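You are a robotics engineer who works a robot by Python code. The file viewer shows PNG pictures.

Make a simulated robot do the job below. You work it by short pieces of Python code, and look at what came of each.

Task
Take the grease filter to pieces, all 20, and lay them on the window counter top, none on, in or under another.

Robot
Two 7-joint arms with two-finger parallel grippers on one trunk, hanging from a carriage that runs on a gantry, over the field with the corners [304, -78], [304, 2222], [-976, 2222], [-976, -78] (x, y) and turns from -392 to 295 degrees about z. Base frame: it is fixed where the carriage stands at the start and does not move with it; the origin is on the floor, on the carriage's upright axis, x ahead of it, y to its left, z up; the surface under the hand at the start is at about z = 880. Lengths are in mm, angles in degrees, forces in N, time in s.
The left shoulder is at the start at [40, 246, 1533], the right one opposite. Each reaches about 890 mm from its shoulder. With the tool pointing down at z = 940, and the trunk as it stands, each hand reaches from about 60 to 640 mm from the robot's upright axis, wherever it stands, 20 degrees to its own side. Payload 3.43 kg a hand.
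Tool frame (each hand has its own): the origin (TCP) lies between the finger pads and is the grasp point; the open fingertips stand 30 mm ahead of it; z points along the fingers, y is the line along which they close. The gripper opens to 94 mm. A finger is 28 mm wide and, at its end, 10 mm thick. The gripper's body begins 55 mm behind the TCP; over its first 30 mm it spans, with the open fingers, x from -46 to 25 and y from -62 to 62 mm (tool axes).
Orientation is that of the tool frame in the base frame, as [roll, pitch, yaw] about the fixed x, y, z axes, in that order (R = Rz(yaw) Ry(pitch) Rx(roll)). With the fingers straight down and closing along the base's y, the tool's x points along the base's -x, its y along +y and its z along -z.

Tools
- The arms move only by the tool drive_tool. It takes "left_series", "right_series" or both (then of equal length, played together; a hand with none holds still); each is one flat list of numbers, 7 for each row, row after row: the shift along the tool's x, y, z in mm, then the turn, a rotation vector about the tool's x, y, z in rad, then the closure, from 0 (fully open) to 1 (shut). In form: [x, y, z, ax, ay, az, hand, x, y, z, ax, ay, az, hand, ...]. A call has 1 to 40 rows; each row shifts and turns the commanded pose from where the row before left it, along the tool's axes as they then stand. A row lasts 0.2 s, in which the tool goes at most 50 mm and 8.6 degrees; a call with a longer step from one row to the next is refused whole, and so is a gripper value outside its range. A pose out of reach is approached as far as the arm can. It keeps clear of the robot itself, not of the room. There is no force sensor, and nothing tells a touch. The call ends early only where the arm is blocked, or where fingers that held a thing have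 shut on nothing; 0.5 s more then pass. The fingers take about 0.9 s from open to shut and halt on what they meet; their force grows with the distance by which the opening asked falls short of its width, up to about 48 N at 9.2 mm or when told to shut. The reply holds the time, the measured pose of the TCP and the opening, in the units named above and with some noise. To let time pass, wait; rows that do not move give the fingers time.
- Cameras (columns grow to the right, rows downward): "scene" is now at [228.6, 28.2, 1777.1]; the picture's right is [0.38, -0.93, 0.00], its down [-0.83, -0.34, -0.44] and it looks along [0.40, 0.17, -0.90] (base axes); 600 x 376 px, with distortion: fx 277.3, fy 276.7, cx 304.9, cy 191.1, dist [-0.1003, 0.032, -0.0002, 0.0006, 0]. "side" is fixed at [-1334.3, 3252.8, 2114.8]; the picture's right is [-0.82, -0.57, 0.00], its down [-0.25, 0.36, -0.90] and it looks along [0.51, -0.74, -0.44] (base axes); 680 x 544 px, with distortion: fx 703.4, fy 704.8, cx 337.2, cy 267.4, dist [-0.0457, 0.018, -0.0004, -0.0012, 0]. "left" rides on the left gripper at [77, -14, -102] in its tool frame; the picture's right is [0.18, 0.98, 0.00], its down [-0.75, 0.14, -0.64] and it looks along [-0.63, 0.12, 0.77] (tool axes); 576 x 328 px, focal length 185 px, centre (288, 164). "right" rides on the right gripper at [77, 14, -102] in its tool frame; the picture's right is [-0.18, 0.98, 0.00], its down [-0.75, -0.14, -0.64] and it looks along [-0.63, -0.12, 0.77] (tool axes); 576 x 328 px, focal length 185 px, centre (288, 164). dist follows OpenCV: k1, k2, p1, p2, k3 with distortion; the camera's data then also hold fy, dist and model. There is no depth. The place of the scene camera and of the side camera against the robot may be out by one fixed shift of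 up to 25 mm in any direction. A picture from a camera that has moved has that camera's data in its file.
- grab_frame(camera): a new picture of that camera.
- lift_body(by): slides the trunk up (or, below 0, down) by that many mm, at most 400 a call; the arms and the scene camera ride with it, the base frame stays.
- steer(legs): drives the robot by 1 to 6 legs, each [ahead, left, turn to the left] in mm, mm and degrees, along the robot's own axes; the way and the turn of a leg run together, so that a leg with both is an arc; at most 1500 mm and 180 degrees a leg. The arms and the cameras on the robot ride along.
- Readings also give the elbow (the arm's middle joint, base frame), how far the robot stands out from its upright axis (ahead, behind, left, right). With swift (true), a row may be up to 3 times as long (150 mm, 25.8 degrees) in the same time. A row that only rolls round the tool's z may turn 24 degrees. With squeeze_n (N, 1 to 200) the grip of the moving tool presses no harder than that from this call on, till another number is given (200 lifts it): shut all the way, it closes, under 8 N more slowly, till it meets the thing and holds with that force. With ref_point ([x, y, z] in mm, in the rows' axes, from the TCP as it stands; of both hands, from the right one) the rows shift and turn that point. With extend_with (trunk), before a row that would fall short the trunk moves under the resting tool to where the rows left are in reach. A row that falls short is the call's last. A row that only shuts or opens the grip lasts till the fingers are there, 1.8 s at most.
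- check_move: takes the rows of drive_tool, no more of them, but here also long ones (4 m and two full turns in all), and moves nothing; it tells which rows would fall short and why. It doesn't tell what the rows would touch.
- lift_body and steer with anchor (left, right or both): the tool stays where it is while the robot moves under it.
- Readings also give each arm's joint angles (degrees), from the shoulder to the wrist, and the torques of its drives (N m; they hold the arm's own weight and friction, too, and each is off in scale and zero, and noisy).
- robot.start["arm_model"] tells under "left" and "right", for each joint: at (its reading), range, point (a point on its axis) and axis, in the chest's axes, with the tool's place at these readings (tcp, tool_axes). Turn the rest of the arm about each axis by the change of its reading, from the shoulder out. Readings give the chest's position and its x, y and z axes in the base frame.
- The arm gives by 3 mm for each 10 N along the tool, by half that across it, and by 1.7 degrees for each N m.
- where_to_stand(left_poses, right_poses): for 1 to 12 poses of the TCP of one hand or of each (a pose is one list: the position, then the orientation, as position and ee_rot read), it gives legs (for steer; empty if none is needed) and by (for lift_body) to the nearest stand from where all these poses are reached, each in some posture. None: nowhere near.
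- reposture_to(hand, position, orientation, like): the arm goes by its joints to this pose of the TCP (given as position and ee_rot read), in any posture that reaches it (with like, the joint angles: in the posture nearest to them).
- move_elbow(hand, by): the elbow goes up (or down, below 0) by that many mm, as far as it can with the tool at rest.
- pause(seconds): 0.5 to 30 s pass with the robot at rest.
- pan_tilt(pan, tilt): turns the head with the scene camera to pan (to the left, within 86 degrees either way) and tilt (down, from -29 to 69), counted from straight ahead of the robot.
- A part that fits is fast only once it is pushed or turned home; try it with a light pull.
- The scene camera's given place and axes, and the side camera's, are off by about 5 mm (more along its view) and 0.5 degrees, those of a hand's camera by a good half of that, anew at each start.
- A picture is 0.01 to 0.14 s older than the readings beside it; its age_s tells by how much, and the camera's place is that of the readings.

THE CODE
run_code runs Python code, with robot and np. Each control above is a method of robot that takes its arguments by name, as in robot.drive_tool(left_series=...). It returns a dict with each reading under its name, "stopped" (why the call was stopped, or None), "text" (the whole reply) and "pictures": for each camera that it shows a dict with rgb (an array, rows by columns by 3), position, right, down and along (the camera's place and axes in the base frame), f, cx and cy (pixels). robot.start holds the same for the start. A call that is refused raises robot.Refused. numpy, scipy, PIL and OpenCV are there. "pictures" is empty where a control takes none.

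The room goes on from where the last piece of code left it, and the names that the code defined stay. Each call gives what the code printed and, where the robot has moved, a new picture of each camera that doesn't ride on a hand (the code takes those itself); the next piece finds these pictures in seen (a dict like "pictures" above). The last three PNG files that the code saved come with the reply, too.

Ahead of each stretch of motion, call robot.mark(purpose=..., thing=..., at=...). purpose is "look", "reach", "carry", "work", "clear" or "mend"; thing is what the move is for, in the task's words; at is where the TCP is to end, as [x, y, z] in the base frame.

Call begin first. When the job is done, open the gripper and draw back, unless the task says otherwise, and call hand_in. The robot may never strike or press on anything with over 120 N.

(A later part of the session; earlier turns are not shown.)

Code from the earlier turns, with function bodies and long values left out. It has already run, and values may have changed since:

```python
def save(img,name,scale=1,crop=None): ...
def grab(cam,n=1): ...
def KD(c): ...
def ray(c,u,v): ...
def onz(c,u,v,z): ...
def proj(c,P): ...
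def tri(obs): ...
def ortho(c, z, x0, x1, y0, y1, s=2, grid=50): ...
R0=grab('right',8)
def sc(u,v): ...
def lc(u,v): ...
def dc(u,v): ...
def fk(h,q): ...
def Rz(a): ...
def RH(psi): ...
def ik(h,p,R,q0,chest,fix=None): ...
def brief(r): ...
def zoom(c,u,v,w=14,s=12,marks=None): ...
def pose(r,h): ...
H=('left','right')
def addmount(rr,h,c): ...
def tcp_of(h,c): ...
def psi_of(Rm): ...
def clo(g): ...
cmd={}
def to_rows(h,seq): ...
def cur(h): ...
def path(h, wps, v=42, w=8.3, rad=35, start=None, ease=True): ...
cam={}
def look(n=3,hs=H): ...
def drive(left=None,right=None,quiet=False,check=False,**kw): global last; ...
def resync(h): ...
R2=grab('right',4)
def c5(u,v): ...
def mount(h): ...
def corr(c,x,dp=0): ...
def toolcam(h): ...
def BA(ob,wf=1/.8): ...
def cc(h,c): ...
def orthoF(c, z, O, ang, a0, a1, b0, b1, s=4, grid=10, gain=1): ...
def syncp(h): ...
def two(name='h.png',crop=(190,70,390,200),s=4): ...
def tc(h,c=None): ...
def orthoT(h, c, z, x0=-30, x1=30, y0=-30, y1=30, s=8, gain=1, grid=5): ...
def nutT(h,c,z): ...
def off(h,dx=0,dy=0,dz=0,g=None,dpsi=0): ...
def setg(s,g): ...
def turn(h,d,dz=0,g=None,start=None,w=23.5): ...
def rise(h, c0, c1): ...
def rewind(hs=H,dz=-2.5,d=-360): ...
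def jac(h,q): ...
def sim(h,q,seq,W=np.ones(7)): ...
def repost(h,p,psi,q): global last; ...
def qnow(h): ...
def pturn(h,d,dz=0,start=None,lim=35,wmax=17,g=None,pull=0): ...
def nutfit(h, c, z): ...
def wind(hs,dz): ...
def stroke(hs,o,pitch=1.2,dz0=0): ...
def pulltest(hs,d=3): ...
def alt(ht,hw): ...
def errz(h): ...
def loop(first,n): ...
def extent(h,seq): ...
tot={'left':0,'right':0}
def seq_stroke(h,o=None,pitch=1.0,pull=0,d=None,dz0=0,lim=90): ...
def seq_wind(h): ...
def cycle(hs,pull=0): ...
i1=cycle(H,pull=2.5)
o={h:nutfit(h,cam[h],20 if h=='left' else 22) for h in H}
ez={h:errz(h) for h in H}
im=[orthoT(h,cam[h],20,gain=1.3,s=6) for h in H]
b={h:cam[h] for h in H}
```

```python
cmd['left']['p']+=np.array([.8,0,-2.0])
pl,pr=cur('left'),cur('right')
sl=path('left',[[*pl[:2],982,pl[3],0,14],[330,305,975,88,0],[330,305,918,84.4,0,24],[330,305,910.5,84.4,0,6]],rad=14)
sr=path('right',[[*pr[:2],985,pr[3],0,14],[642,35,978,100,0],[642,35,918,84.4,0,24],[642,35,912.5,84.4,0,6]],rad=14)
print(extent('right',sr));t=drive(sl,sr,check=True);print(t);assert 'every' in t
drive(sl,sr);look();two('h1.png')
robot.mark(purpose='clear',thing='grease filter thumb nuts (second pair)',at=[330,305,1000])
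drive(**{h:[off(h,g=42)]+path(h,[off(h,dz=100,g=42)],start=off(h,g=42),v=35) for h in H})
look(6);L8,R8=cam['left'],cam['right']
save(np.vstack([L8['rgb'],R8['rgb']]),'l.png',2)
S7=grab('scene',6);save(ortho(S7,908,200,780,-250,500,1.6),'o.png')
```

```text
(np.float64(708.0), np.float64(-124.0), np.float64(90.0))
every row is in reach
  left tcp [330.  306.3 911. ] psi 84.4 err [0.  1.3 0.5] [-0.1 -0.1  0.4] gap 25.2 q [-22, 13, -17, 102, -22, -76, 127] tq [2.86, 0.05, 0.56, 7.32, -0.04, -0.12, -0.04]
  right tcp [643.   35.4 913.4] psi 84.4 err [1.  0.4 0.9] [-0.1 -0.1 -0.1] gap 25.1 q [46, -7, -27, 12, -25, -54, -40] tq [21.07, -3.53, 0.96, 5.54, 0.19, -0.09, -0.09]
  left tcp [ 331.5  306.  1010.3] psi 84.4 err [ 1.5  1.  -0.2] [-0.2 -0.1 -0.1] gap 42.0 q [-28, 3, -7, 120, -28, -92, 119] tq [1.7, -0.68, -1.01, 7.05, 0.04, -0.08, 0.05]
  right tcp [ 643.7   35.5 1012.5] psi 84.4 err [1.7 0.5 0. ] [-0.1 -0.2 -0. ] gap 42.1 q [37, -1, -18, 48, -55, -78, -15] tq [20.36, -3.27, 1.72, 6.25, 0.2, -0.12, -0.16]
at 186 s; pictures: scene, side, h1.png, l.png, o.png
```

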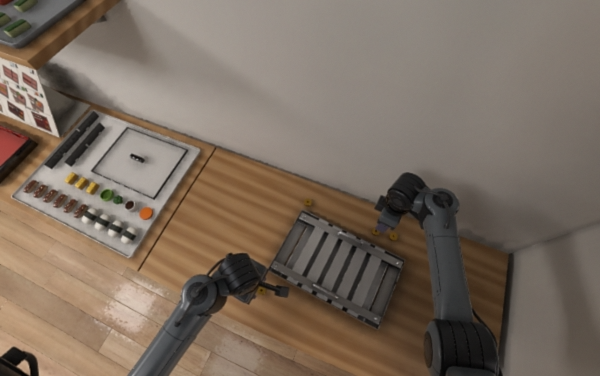

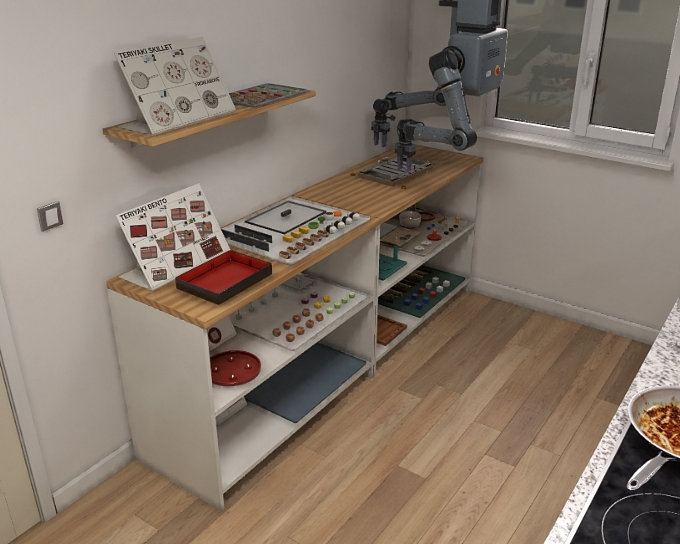

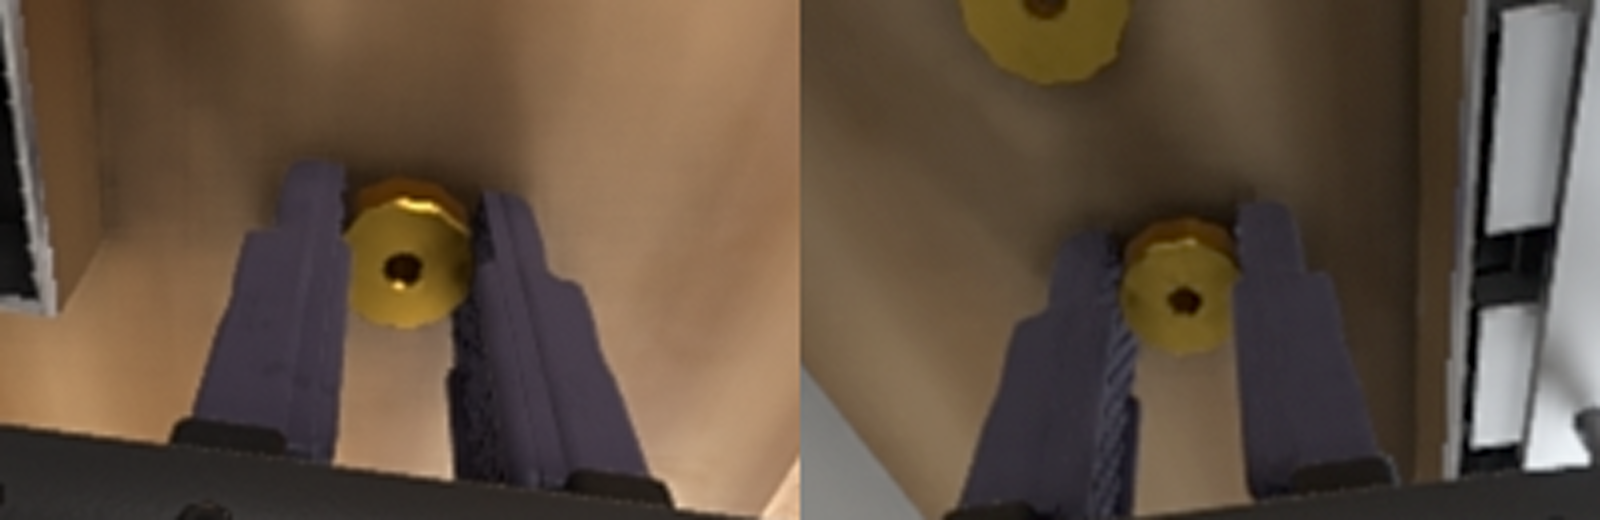

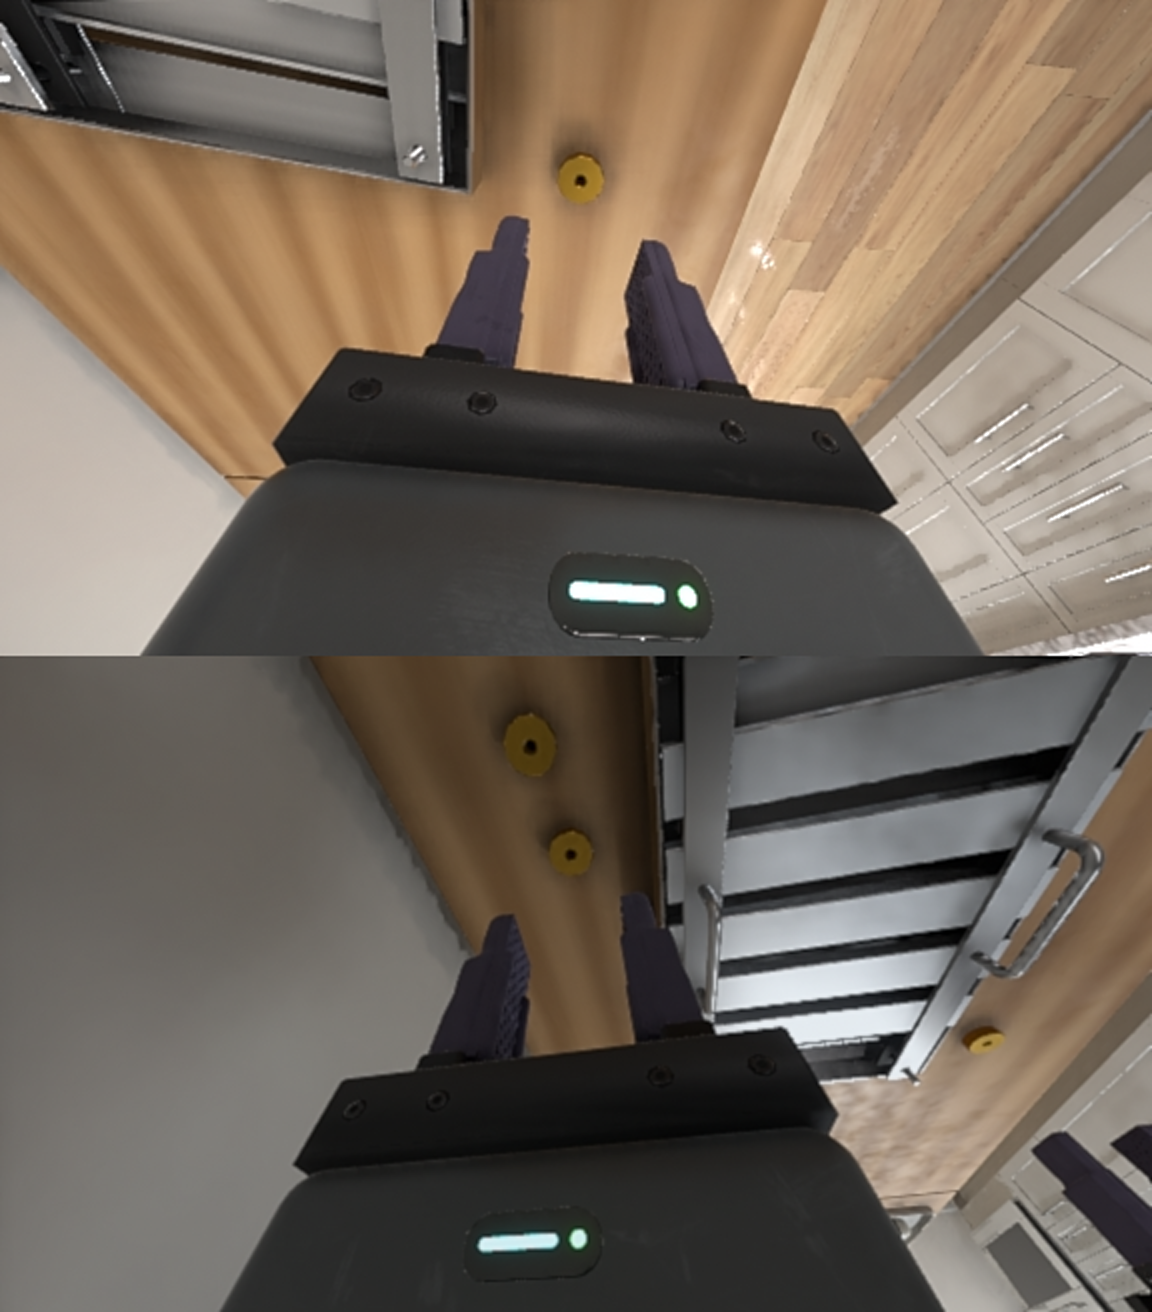

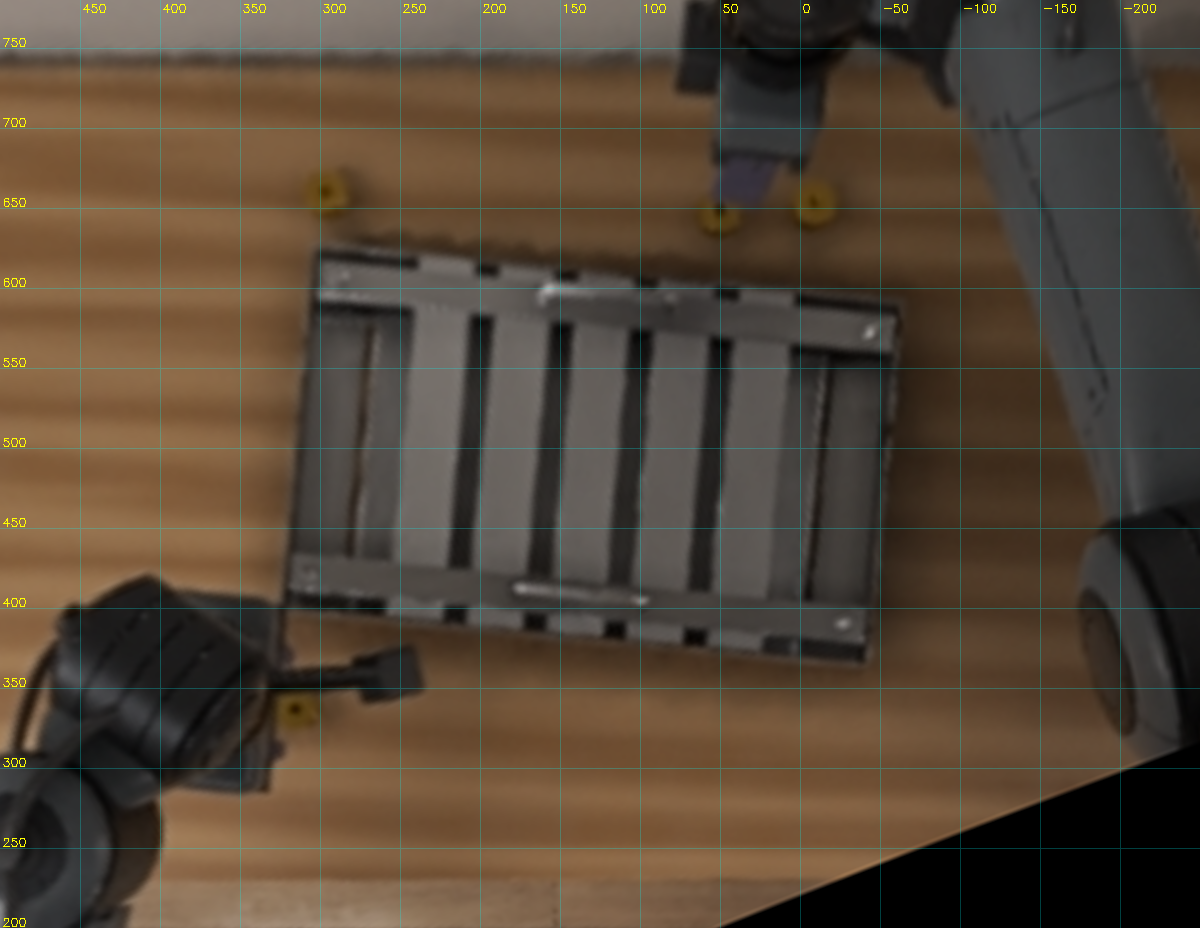

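```python
FO=np.array([486,117.8]);FA=-95.35
def F(a,b,z=0):
    return np.r_[FO+Rz(FA)[:2,:2]@np.array([a,b]),z]
def Finv(P): return np.r_[Rz(-FA)[:2,:2]@(np.array(P[:2])-FO),P[2]]
def onb(c,u,v,b):
    o,d=ray(c,u,v);o2=Finv(o);d2=Rz(-FA)@d;return o2+d2*(b-o2[1])/d2[1]
c=cc('right',R8)
for u,v in ((1052,836),(1092,858),(1050,915),(1008,970),(978,957),(906,1072),(917,1079)):
    print(onb(c,u/2-.25,(v-656)/2-.25,-90).round(1))
save(np.vstack([orthoF(c,909,FO,FA,-200,200,-130,130,3,gain=1.2,grid=10),orthoF(cc('left',L8),909,FO,FA,-200,200,-130,130,3,grid=10)]),'o.png')
c=cc('left',L8)
print('front edge',[onz(c,u/2,v/2,878).round() for u,v in ((826,5),(722,300))],'back',[onz(c,u/2,v/2,878).round() for u,v in ((3,270),(225,476))])
c=cc('right',R2);print('right edge',[onz(c,u/2,v/2,879).round() for u,v in ((3,45),(240,412),(320,417),(878,3),(760,235))])
c=cc('right',R0);print('right edge',[onz(c,u/2,v/2,879).round() for u,v in ((120,3),(358,333),(1150,217))])
```

```text
[ 36.4 -90.  913.3]
[ 32.8 -90.  935.5]
[  0.1 -90.  934.8]
[-40.  -90.  933.2]
[-44.4 -90.  913.4]
[-173.2  -90.   912.2]
[-168.1  -90.   923.3]
front edge [array([221., 216., 878.]), array([211., 389., 878.])] back [array([743., 410., 878.]), array([733., 704., 878.])]
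right edge [array([226., -50., 879.]), array([ 221., -416.,  879.]), array([ 316., -411.,  879.]), array([742.,  53., 879.]), array([744., -93., 879.])]
right edge [array([ 386., -412.,  879.]), array([ 743., -418.,  879.]), array([749., 548., 879.])]
at 186 s; pictures: o.png
```

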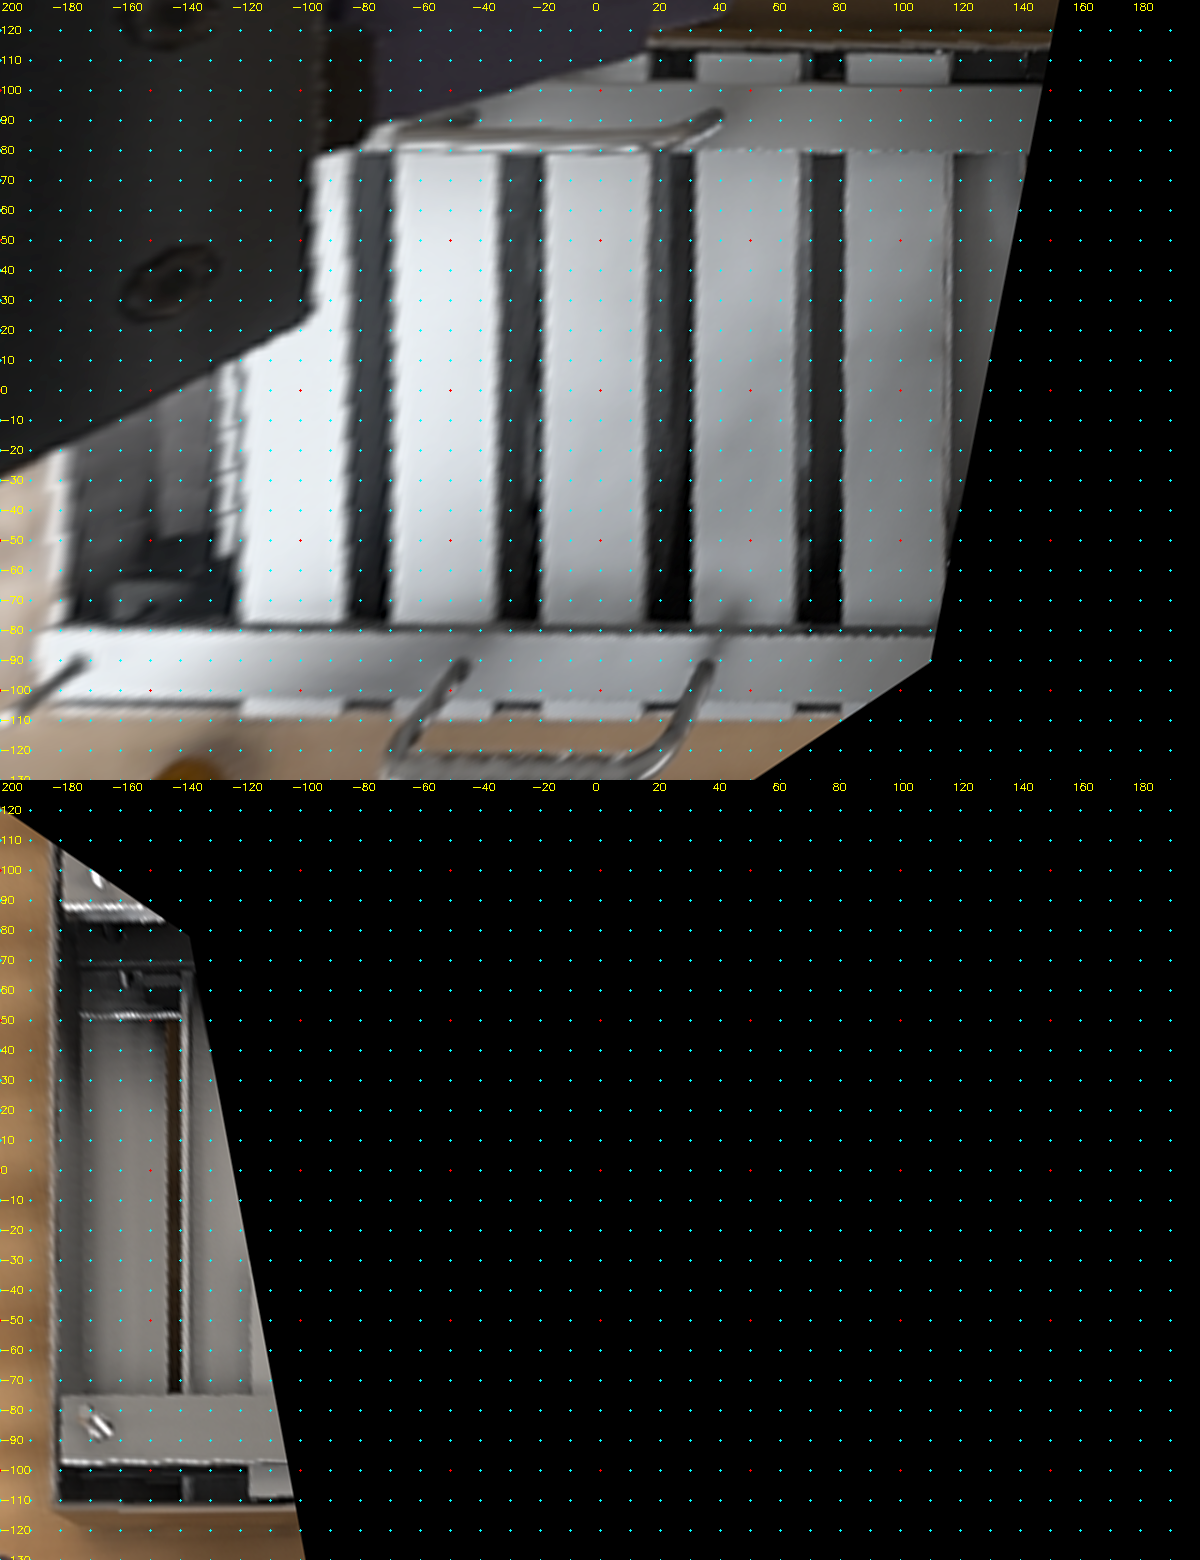

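```python
PS=FA+180
for h,d in (('left',[.8,.8,0]),('right',[1.0,.4,.3])): cmd[h]['p']+=np.array(d)
pl,pr=F(-1,-89.5,950),F(-1,90.5,950)
robot.mark(purpose='reach',thing='grease filter clamp bars (by the handles)',at=pl.tolist())
sl=path('left',[[*pl[:2],1000,PS,32],[*pl,PS,32,14]],rad=22);sr=path('right',[[*pr[:2],1000,PS,32],[*pr,PS,32,14]],rad=22)
t=drive(sl,sr,check=True);print(t);assert 'every' in t
drive(sl+sl[-1:],sr);look();two()
save(np.hstack([orthoT(h,cam[h],17,x0=-60,x1=70,y0=-40,y1=40,gain=1.3,s=6,grid=10) for h in H]),'z.png')
```

```text
every row is in reach
  left tcp [396.6 127.7 949.8] psi 84.7 err [-0.4  0.5 -0.2] [-0.2 -0.3  0.2] gap 32.3 q [-1, 2, -39, 89, -16, -86, 140] tq [9.38, -5.19, -0.06, 7.53, 0.02, -0.09, -0.06]
  right tcp [575.4 110.9 951.2] psi 84.7 err [-0.8  0.5  1.2] [-0.1 -0.2  0.2] gap 32.9 q [31, -4, -32, 49, -45, -72, -11] tq [16.31, -5.53, 1.3, 6.21, 0.22, -0.09, -0.08]
at 188 s; pictures: scene, side, h.png, z.png
```

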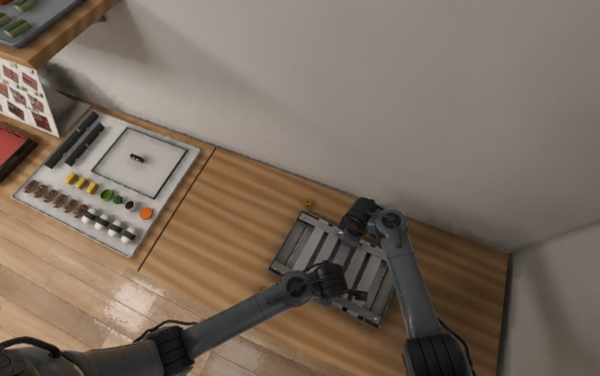

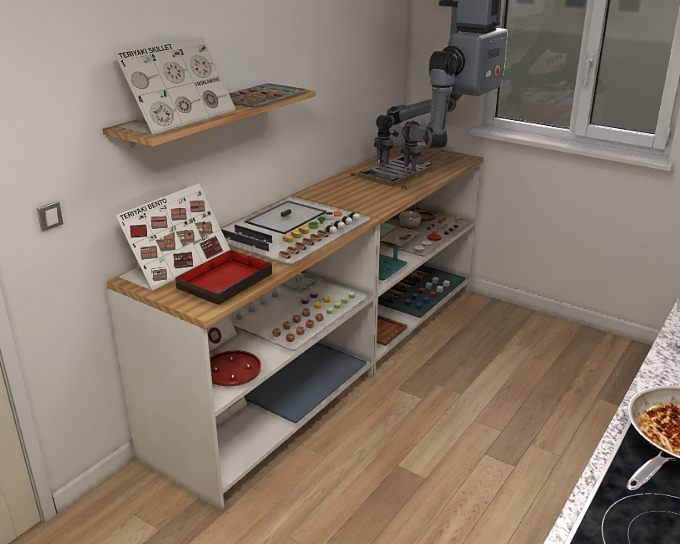

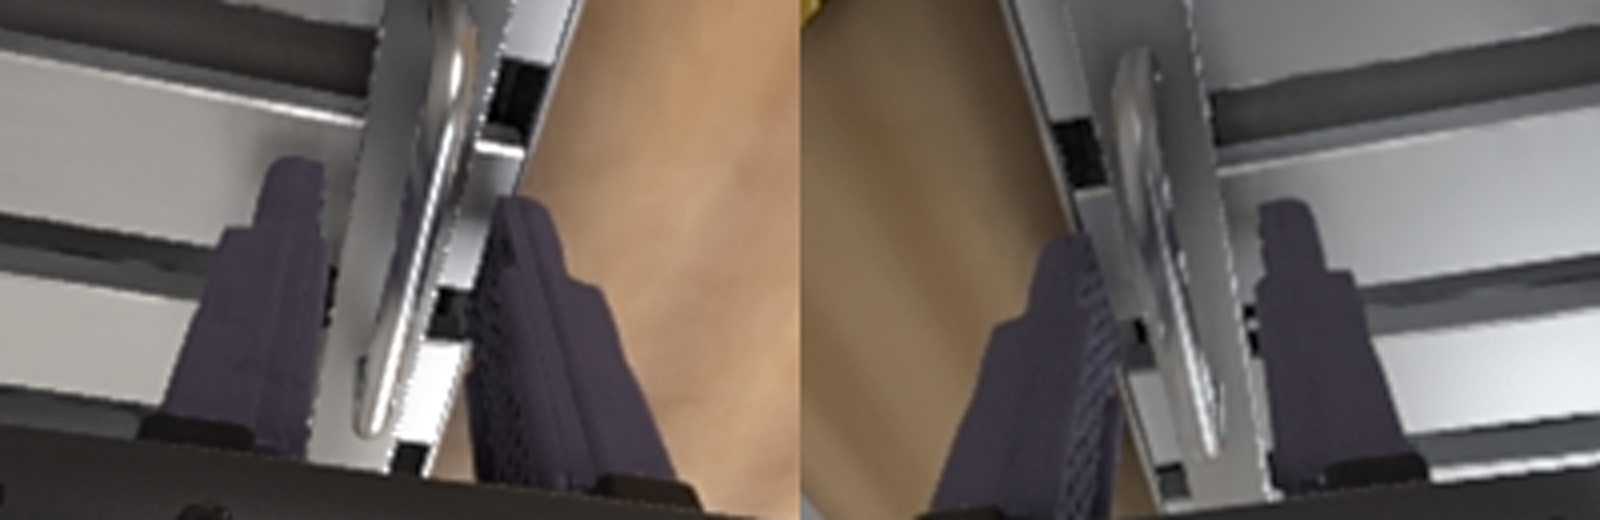

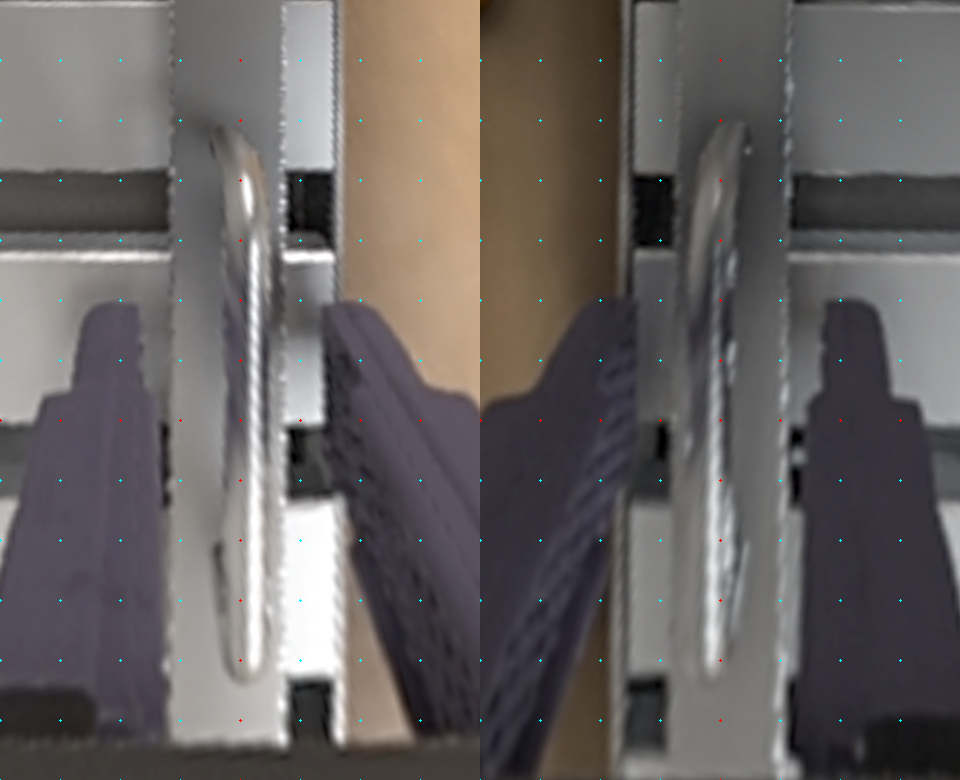

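```python
L9,R9=cam['left'],cam['right']
a=off('left',0,.7,-1,20);b=off('right',0,-1.2,-1,20)
drive([a,setg(a,0)],[b,setg(b,0)])
robot.mark(purpose='carry',thing='grease filter clamp bars',at=[256,105,920])
ZG={h:cmd[h]['p'][2] for h in H}
drive(**{h:path(h,[np.r_[off(h,dz=22),8],np.r_[off(h,dz=42),14]]) for h in H});look(5);two()
save(np.vstack([cam['left']['rgb'],cam['right']['rgb']]),'l.png',2)
save(grab('side',5)['rgb'],'d.png',9,(340,130,460,200))
```

```text
left tcp [396.1 127.8 949.3] psi 84.7 err [-0.2  0.6  0.3] [-0.2 -0.2 -0.1] gap 6.3 q [-1, 2, -40, 89, -16, -86, 140] tq [8.82, -5.65, 0.0, 7.41, -0.05, -0.14, 0.01]
  right tcp [577.  110.4 949.5] psi 84.7 err [-0.4  0.2  0.5] [-0.1 -0.2  0.1] gap 6.2 q [31, -4, -33, 48, -45, -71, -11] tq [16.6, -4.52, 1.46, 6.9, 0.1, -0.08, -0.2]
  left tcp [395.5 126.9 991.6] psi 84.7 err [-0.8 -0.3  0.6] [-0.2 -0.4  0.1] gap 6.3 q [-3, 1, -38, 96, -16, -93, 138] tq [11.15, -6.06, -0.61, 8.06, 0.04, 0.0, 0.02]
  right tcp [577.4 110.8 990.9] psi 84.7 err [ 0.   0.6 -0.1] [-0.3 -0.2  0.2] gap 6.2 q [28, -5, -25, 57, -54, -81, -7] tq [17.79, -6.73, 1.77, 7.3, 0.02, -0.15, -0.06]
at 191 s; pictures: scene, side, h.png, l.png, d.png
```

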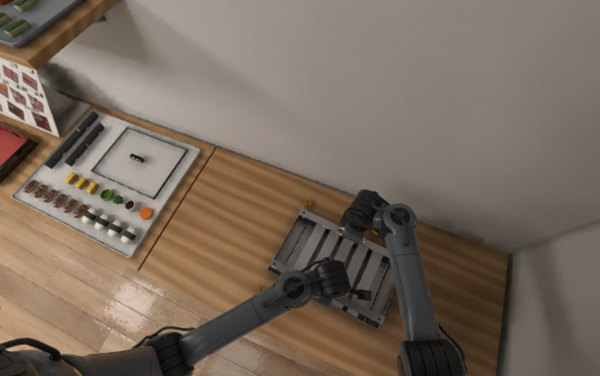

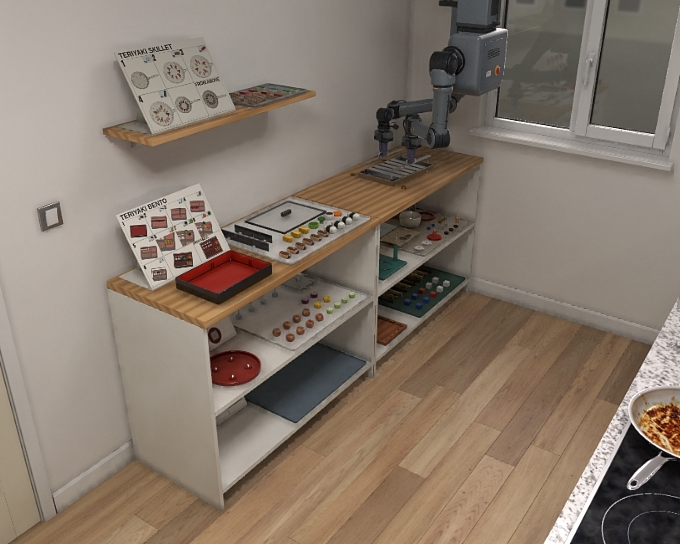

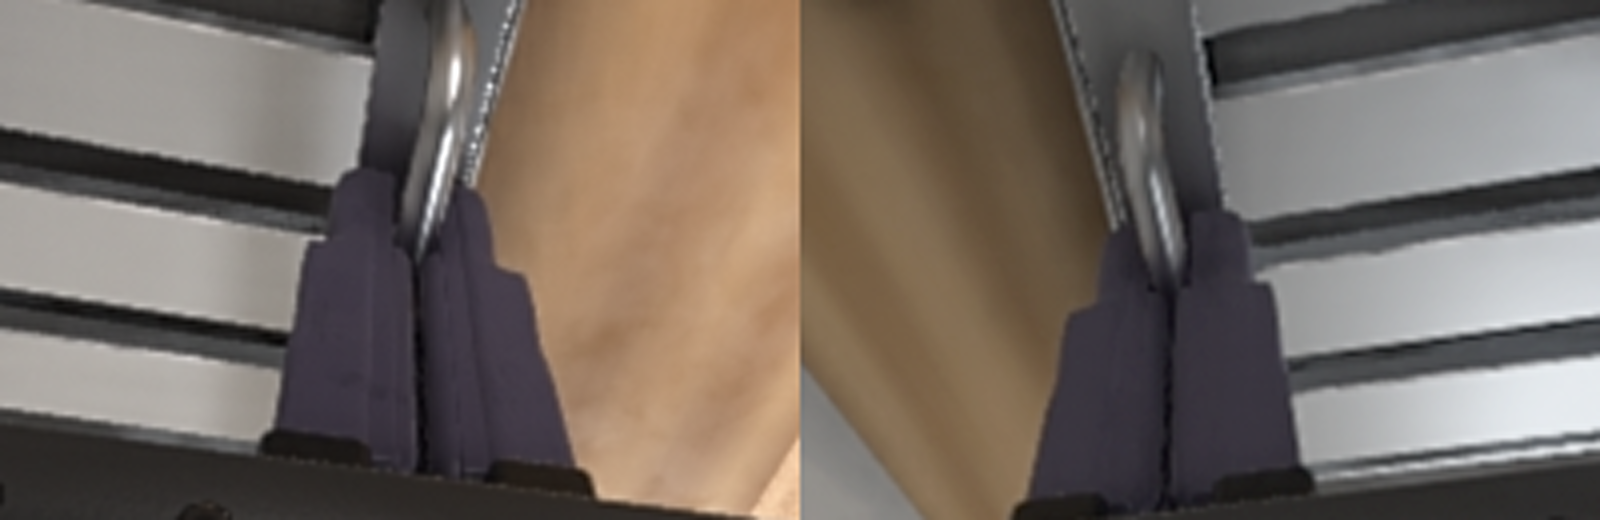

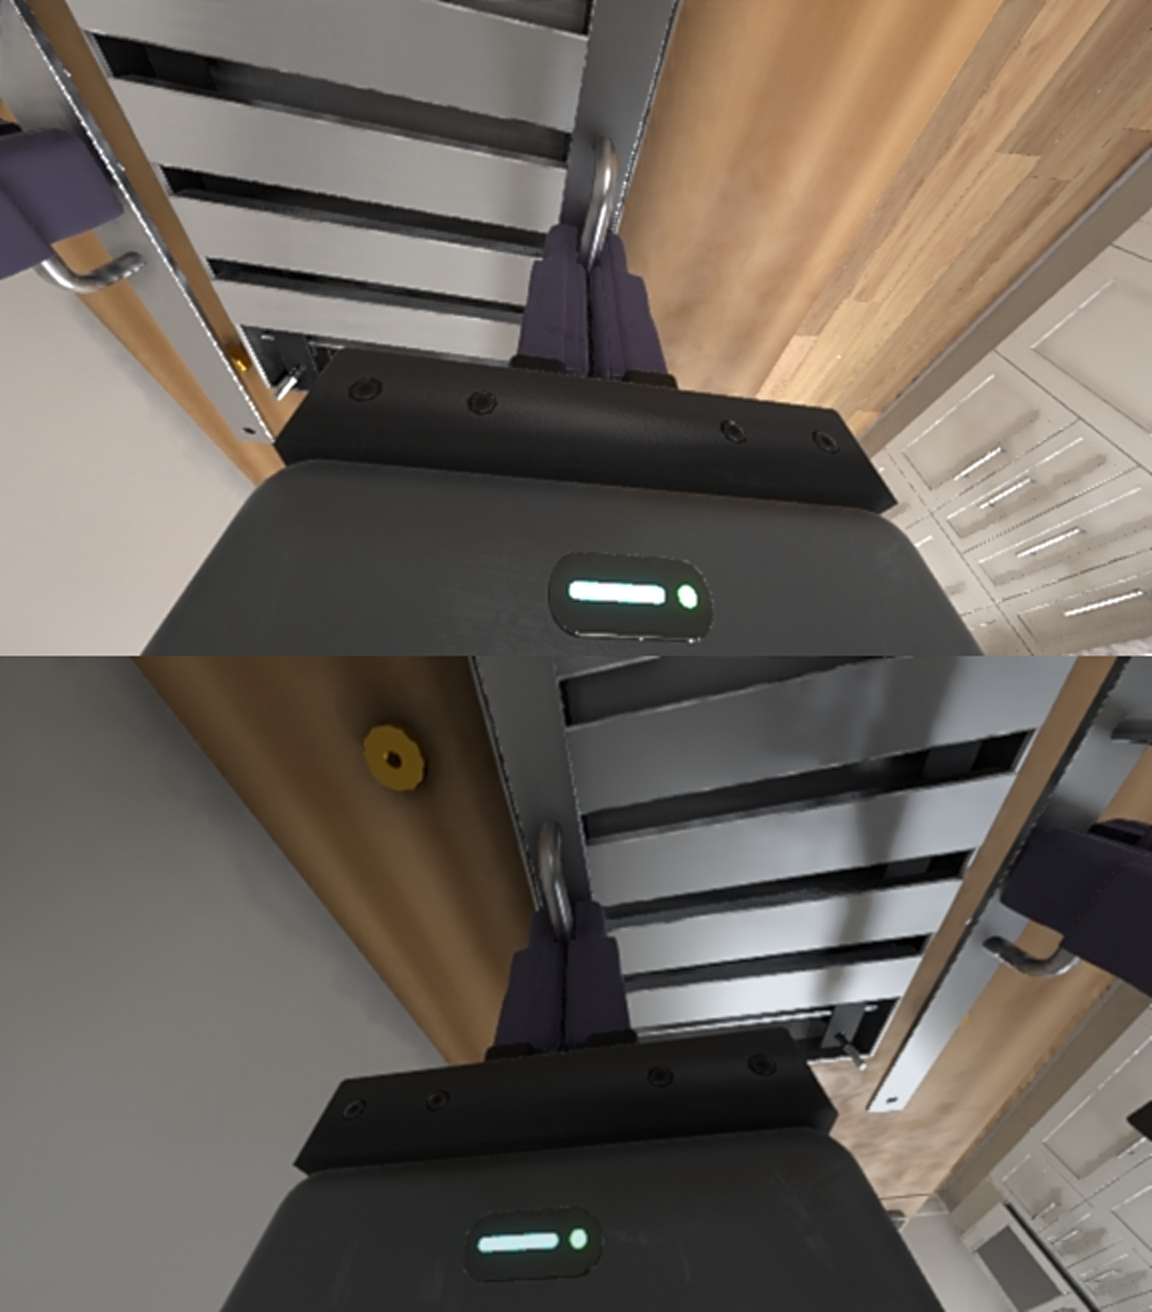

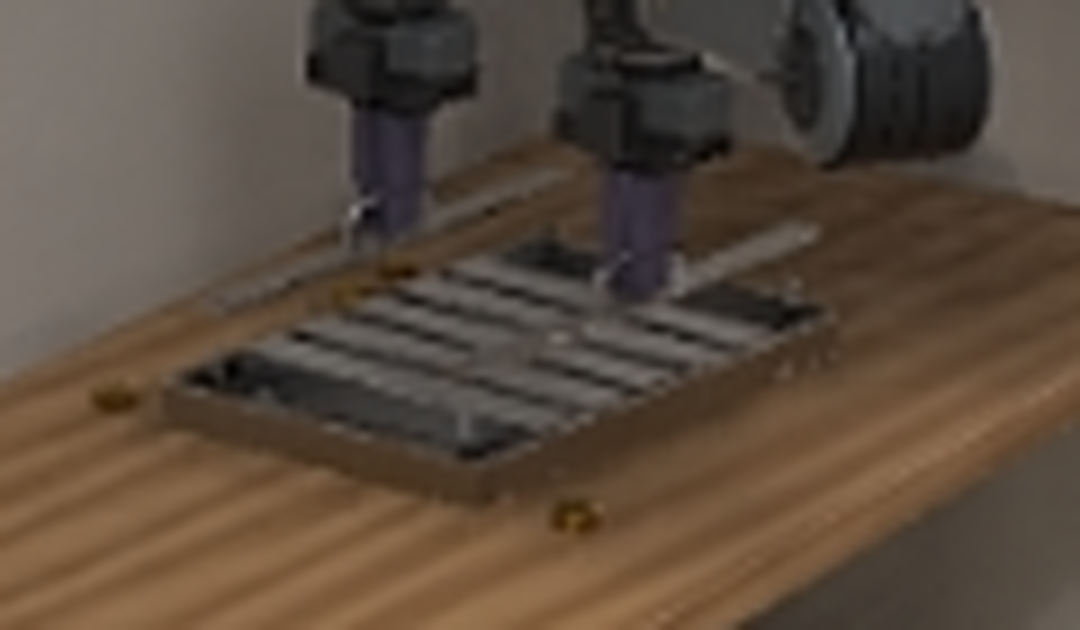

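```python
sl=path('left',[[258,108,985,90,0],[258,108,925,90,0,24],[258,108,918.5,90,0,6]],rad=30)
sr=path('right',[[480,-125,991,0,0],[480,-125,925,0,0,24],[480,-125,918.5,0,0,6]],rad=20)
t=drive(sl,sr,check=True);print(t);assert 'every' in t
drive(sl,sr);look(5)
save(np.vstack([cam['left']['rgb'],cam['right']['rgb']]),'l.png',2)
```

```text
every row is in reach
  left tcp [258.6 107.5 924.7] psi 90.0 err [ 0.6 -0.5  6.2] [-0.1 -0.2  0.1] gap 6.3 q [-7, 12, -62, 96, 2, -82, 150] tq [3.27, -5.03, -0.06, 8.48, -0.07, -0.02, -0.05]
  right tcp [517.4 -33.6 991. ] psi 0.0 err [37.4 91.4 72.5] [ 0.1 -0.2 33.1] gap 0.1 q [6, -2, -1, 86, -47, -92, 16] tq [11.03, -0.73, -0.22, 6.65, 0.13, -0.19, -0.1]
t: 192.7
left_position: [258.1, 107.2, 924.5]
left_ee_rot: [-179.8, -0.2, -89.9]
left_finger_gap: 6.3
left_joint angles: [-6.6, 11.9, -61.7, 95.5, 1.9, -81.6, 150.5]
left_joint torques: [3.27, -5.03, -0.06, 8.48, -0.07, -0.02, -0.05]
left_elbow: [92.1, 419.5, 1196.6]
right_position: [516.8, -32.5, 991.4]
right_ee_rot: [179.9, 0.3, -147.0]
right_finger_gap: 0.1
right_joint angles: [5.7, -2.1, -1.4, 86.1, -47.0, -92.4, 15.6]
right_joint torques: [11.03, -0.73, -0.22, 6.65, 0.13, -0.19, -0.1]
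right_elbow: [179.1, -103.3, 1200.8]
left joints allow a turn about the tool's z of: [360.0, -100.0]
right joints allow a turn about the tool's z of: [260.0, -220.0]
trunk travel left (down, up): [-766.0, 15.0]
robot x, y, heading: [77.5, 126.6, 0.3]
stands out: [495.0, 94.0, 361.0, 305.0]
chest position: [76.1, 129.8, 1533.3]
chest axes: [[1.0, 0.0021, 0.0002], [-0.0021, 1.0, 0.0001], [-0.0001, -0.0001, 1.0]]
head pan, tilt: [22.3, 64.2]
stopped in row 8 (right hand): the held thing left the tool; the commanded pose is now the measured one
Traceback (most recent call last):
  File "code55", line 5, in <module>
    drive(sl,sr);look(5)
    ~~~~~^^^^^^^
  File "code8", line 78, in drive
    print(r['text']); raise RuntimeError('stopped or off: '+str(r['stopped']))
                      ^^^^^^^^^^^^^^^^^^^^^^^^^^^^^^^^^^^^^^^^^^^^^^^^^^^^^^^^
RuntimeError: stopped or off: stopped in row 8 (right hand): the held thing left the tool; the commanded pose is now the measured one
at 193 s; pictures: scene, side
```

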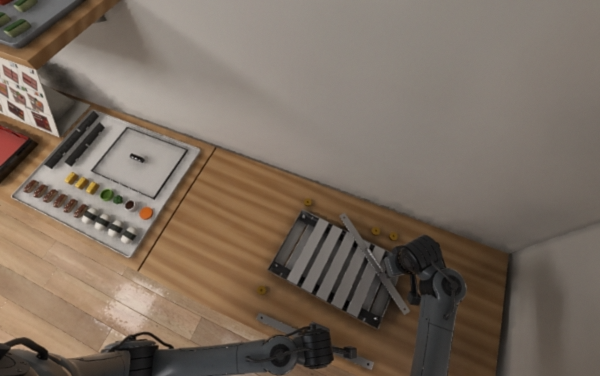

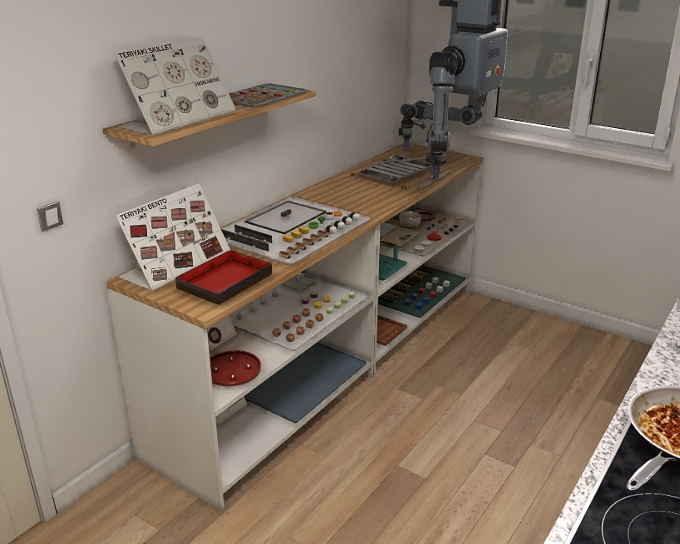

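```python
prevL,prevR=cam['left'],cam['right']
for h in H: resync(h);print(cur(h))
look(6)
save(np.vstack([cam['left']['rgb'],cam['right']['rgb']]),'l.png',2)
S8=grab('scene',6);save(ortho(S8,912,200,780,-250,400,1.6),'o.png')
save(np.hstack([orthoT(h,c,17,x0=-20,x1=90,y0=-30,y1=30,gain=1.3,s=5,grid=10) for h,c in (('left',L9),('left',prevL),('left',cam['left']),('right',R9),('right',prevR))]),'z.png')
```

```text
[258.59134174 107.47695983 924.6667428   90.11006757   0.        ]
[517.35749259 -33.61929619 991.04516554  33.11213113   0.        ]
at 193 s; pictures: l.png, o.png, z.png
```

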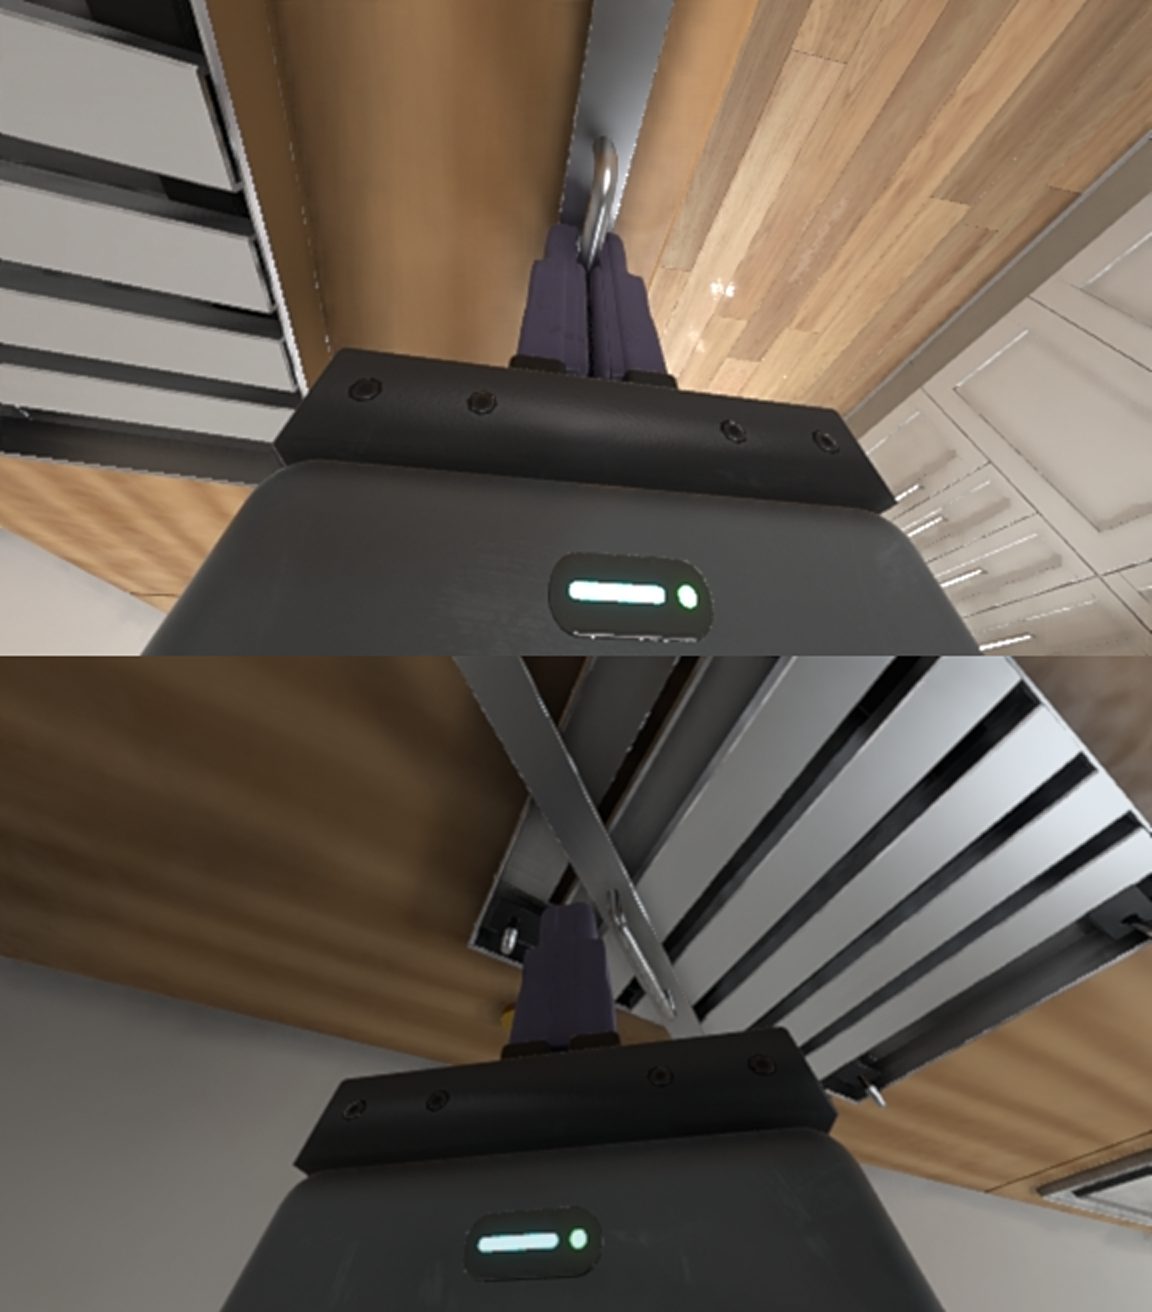

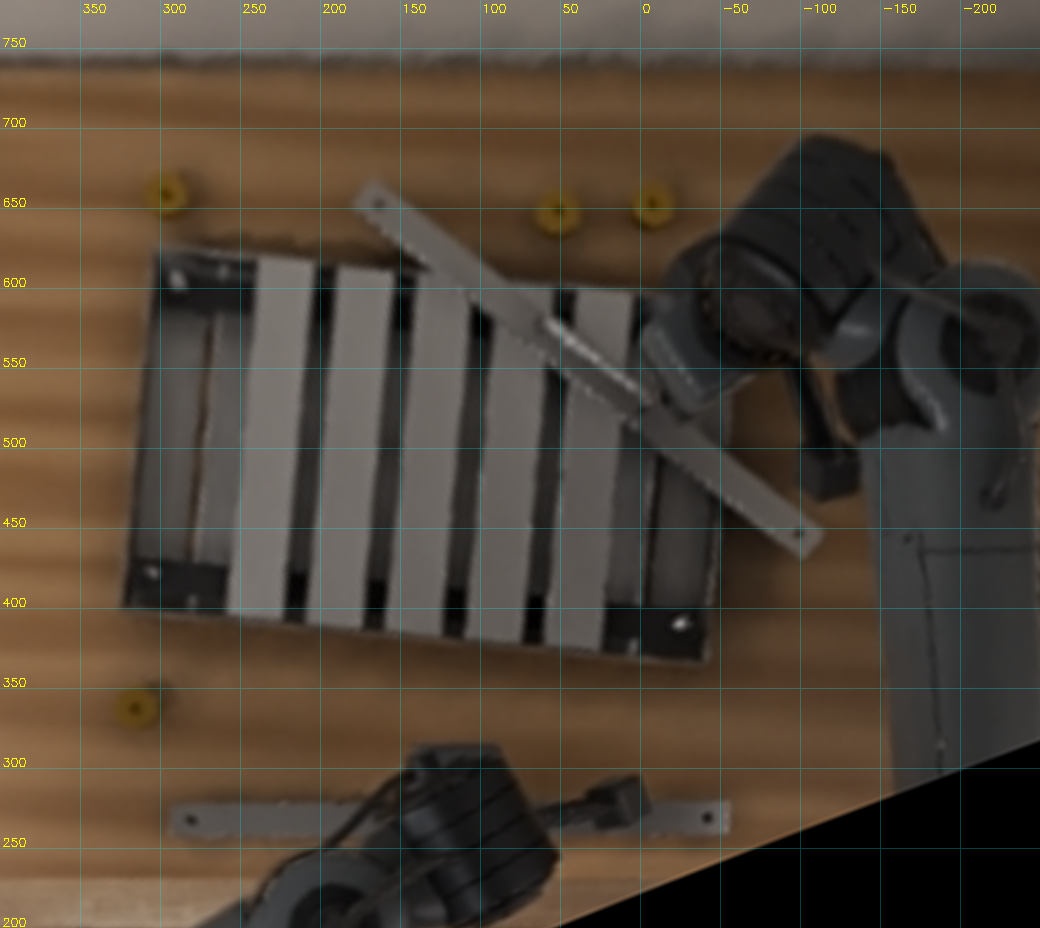

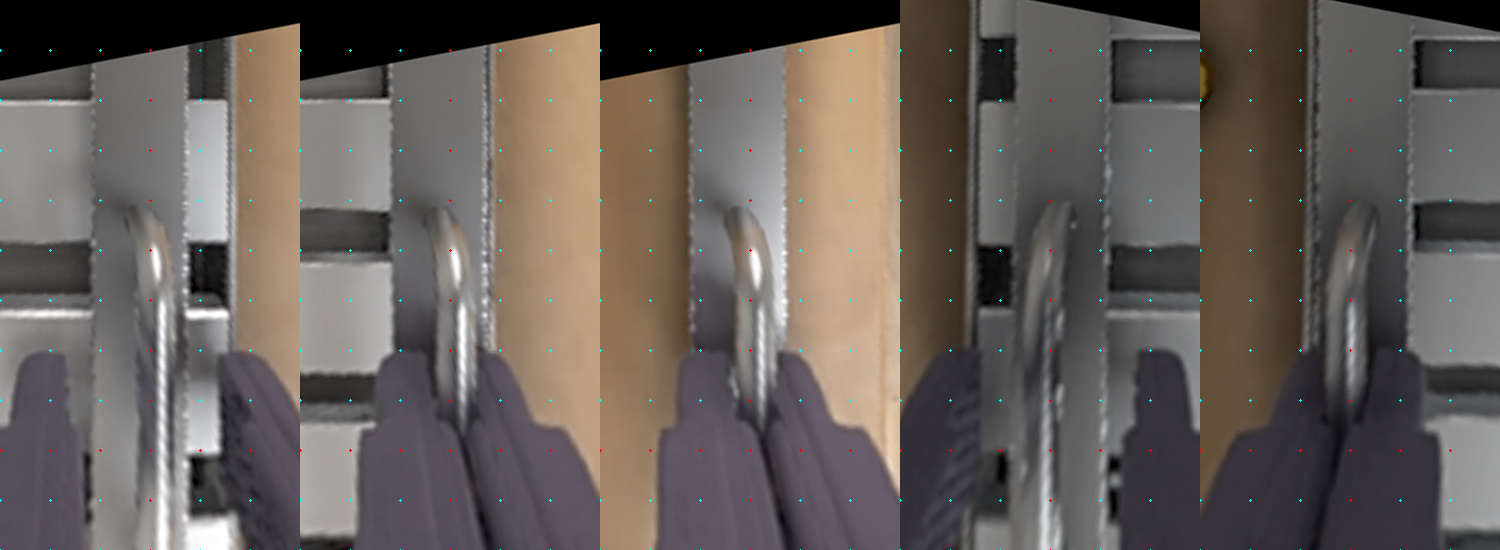

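```python
save(orthoF(cc('right',cam['right']),912,[541.5,18],52,-140,100,-50,50,5,gain=1.3),'o.png')
c=cc('right',cam['right']);print([onz(c,u/2-.25,(v-656)/2-.25,912).round(1) for u,v in ((615,895),(456,660),(521,660),(672,1035),(702,1030))])
robot.mark(purpose='carry',thing='grease filter clamp bar (near)',at=[258,108,919])
drive(left=path('left',[[258,107.5,918.5,90,0]],v=4));look(hs=['left'])
```

```text
[array([515.1,  -9.8, 912. ]), array([ 452.1, -106.9,  912. ]), array([442.9, -84.5, 912. ]), array([599.2,  78.3, 912. ]), array([586.4,  95.5, 912. ])]
  left tcp [258.1 107.8 919.5] psi 90.0 err [0.1 0.3 1. ] [-0.2 -0.2  0.1] gap 6.3 q [-7, 12, -62, 94, 2, -81, 150] tq [4.29, -5.51, -0.55, 8.27, 0.04, -0.01, 0.01]
at 193 s; pictures: scene, side, o.png
```

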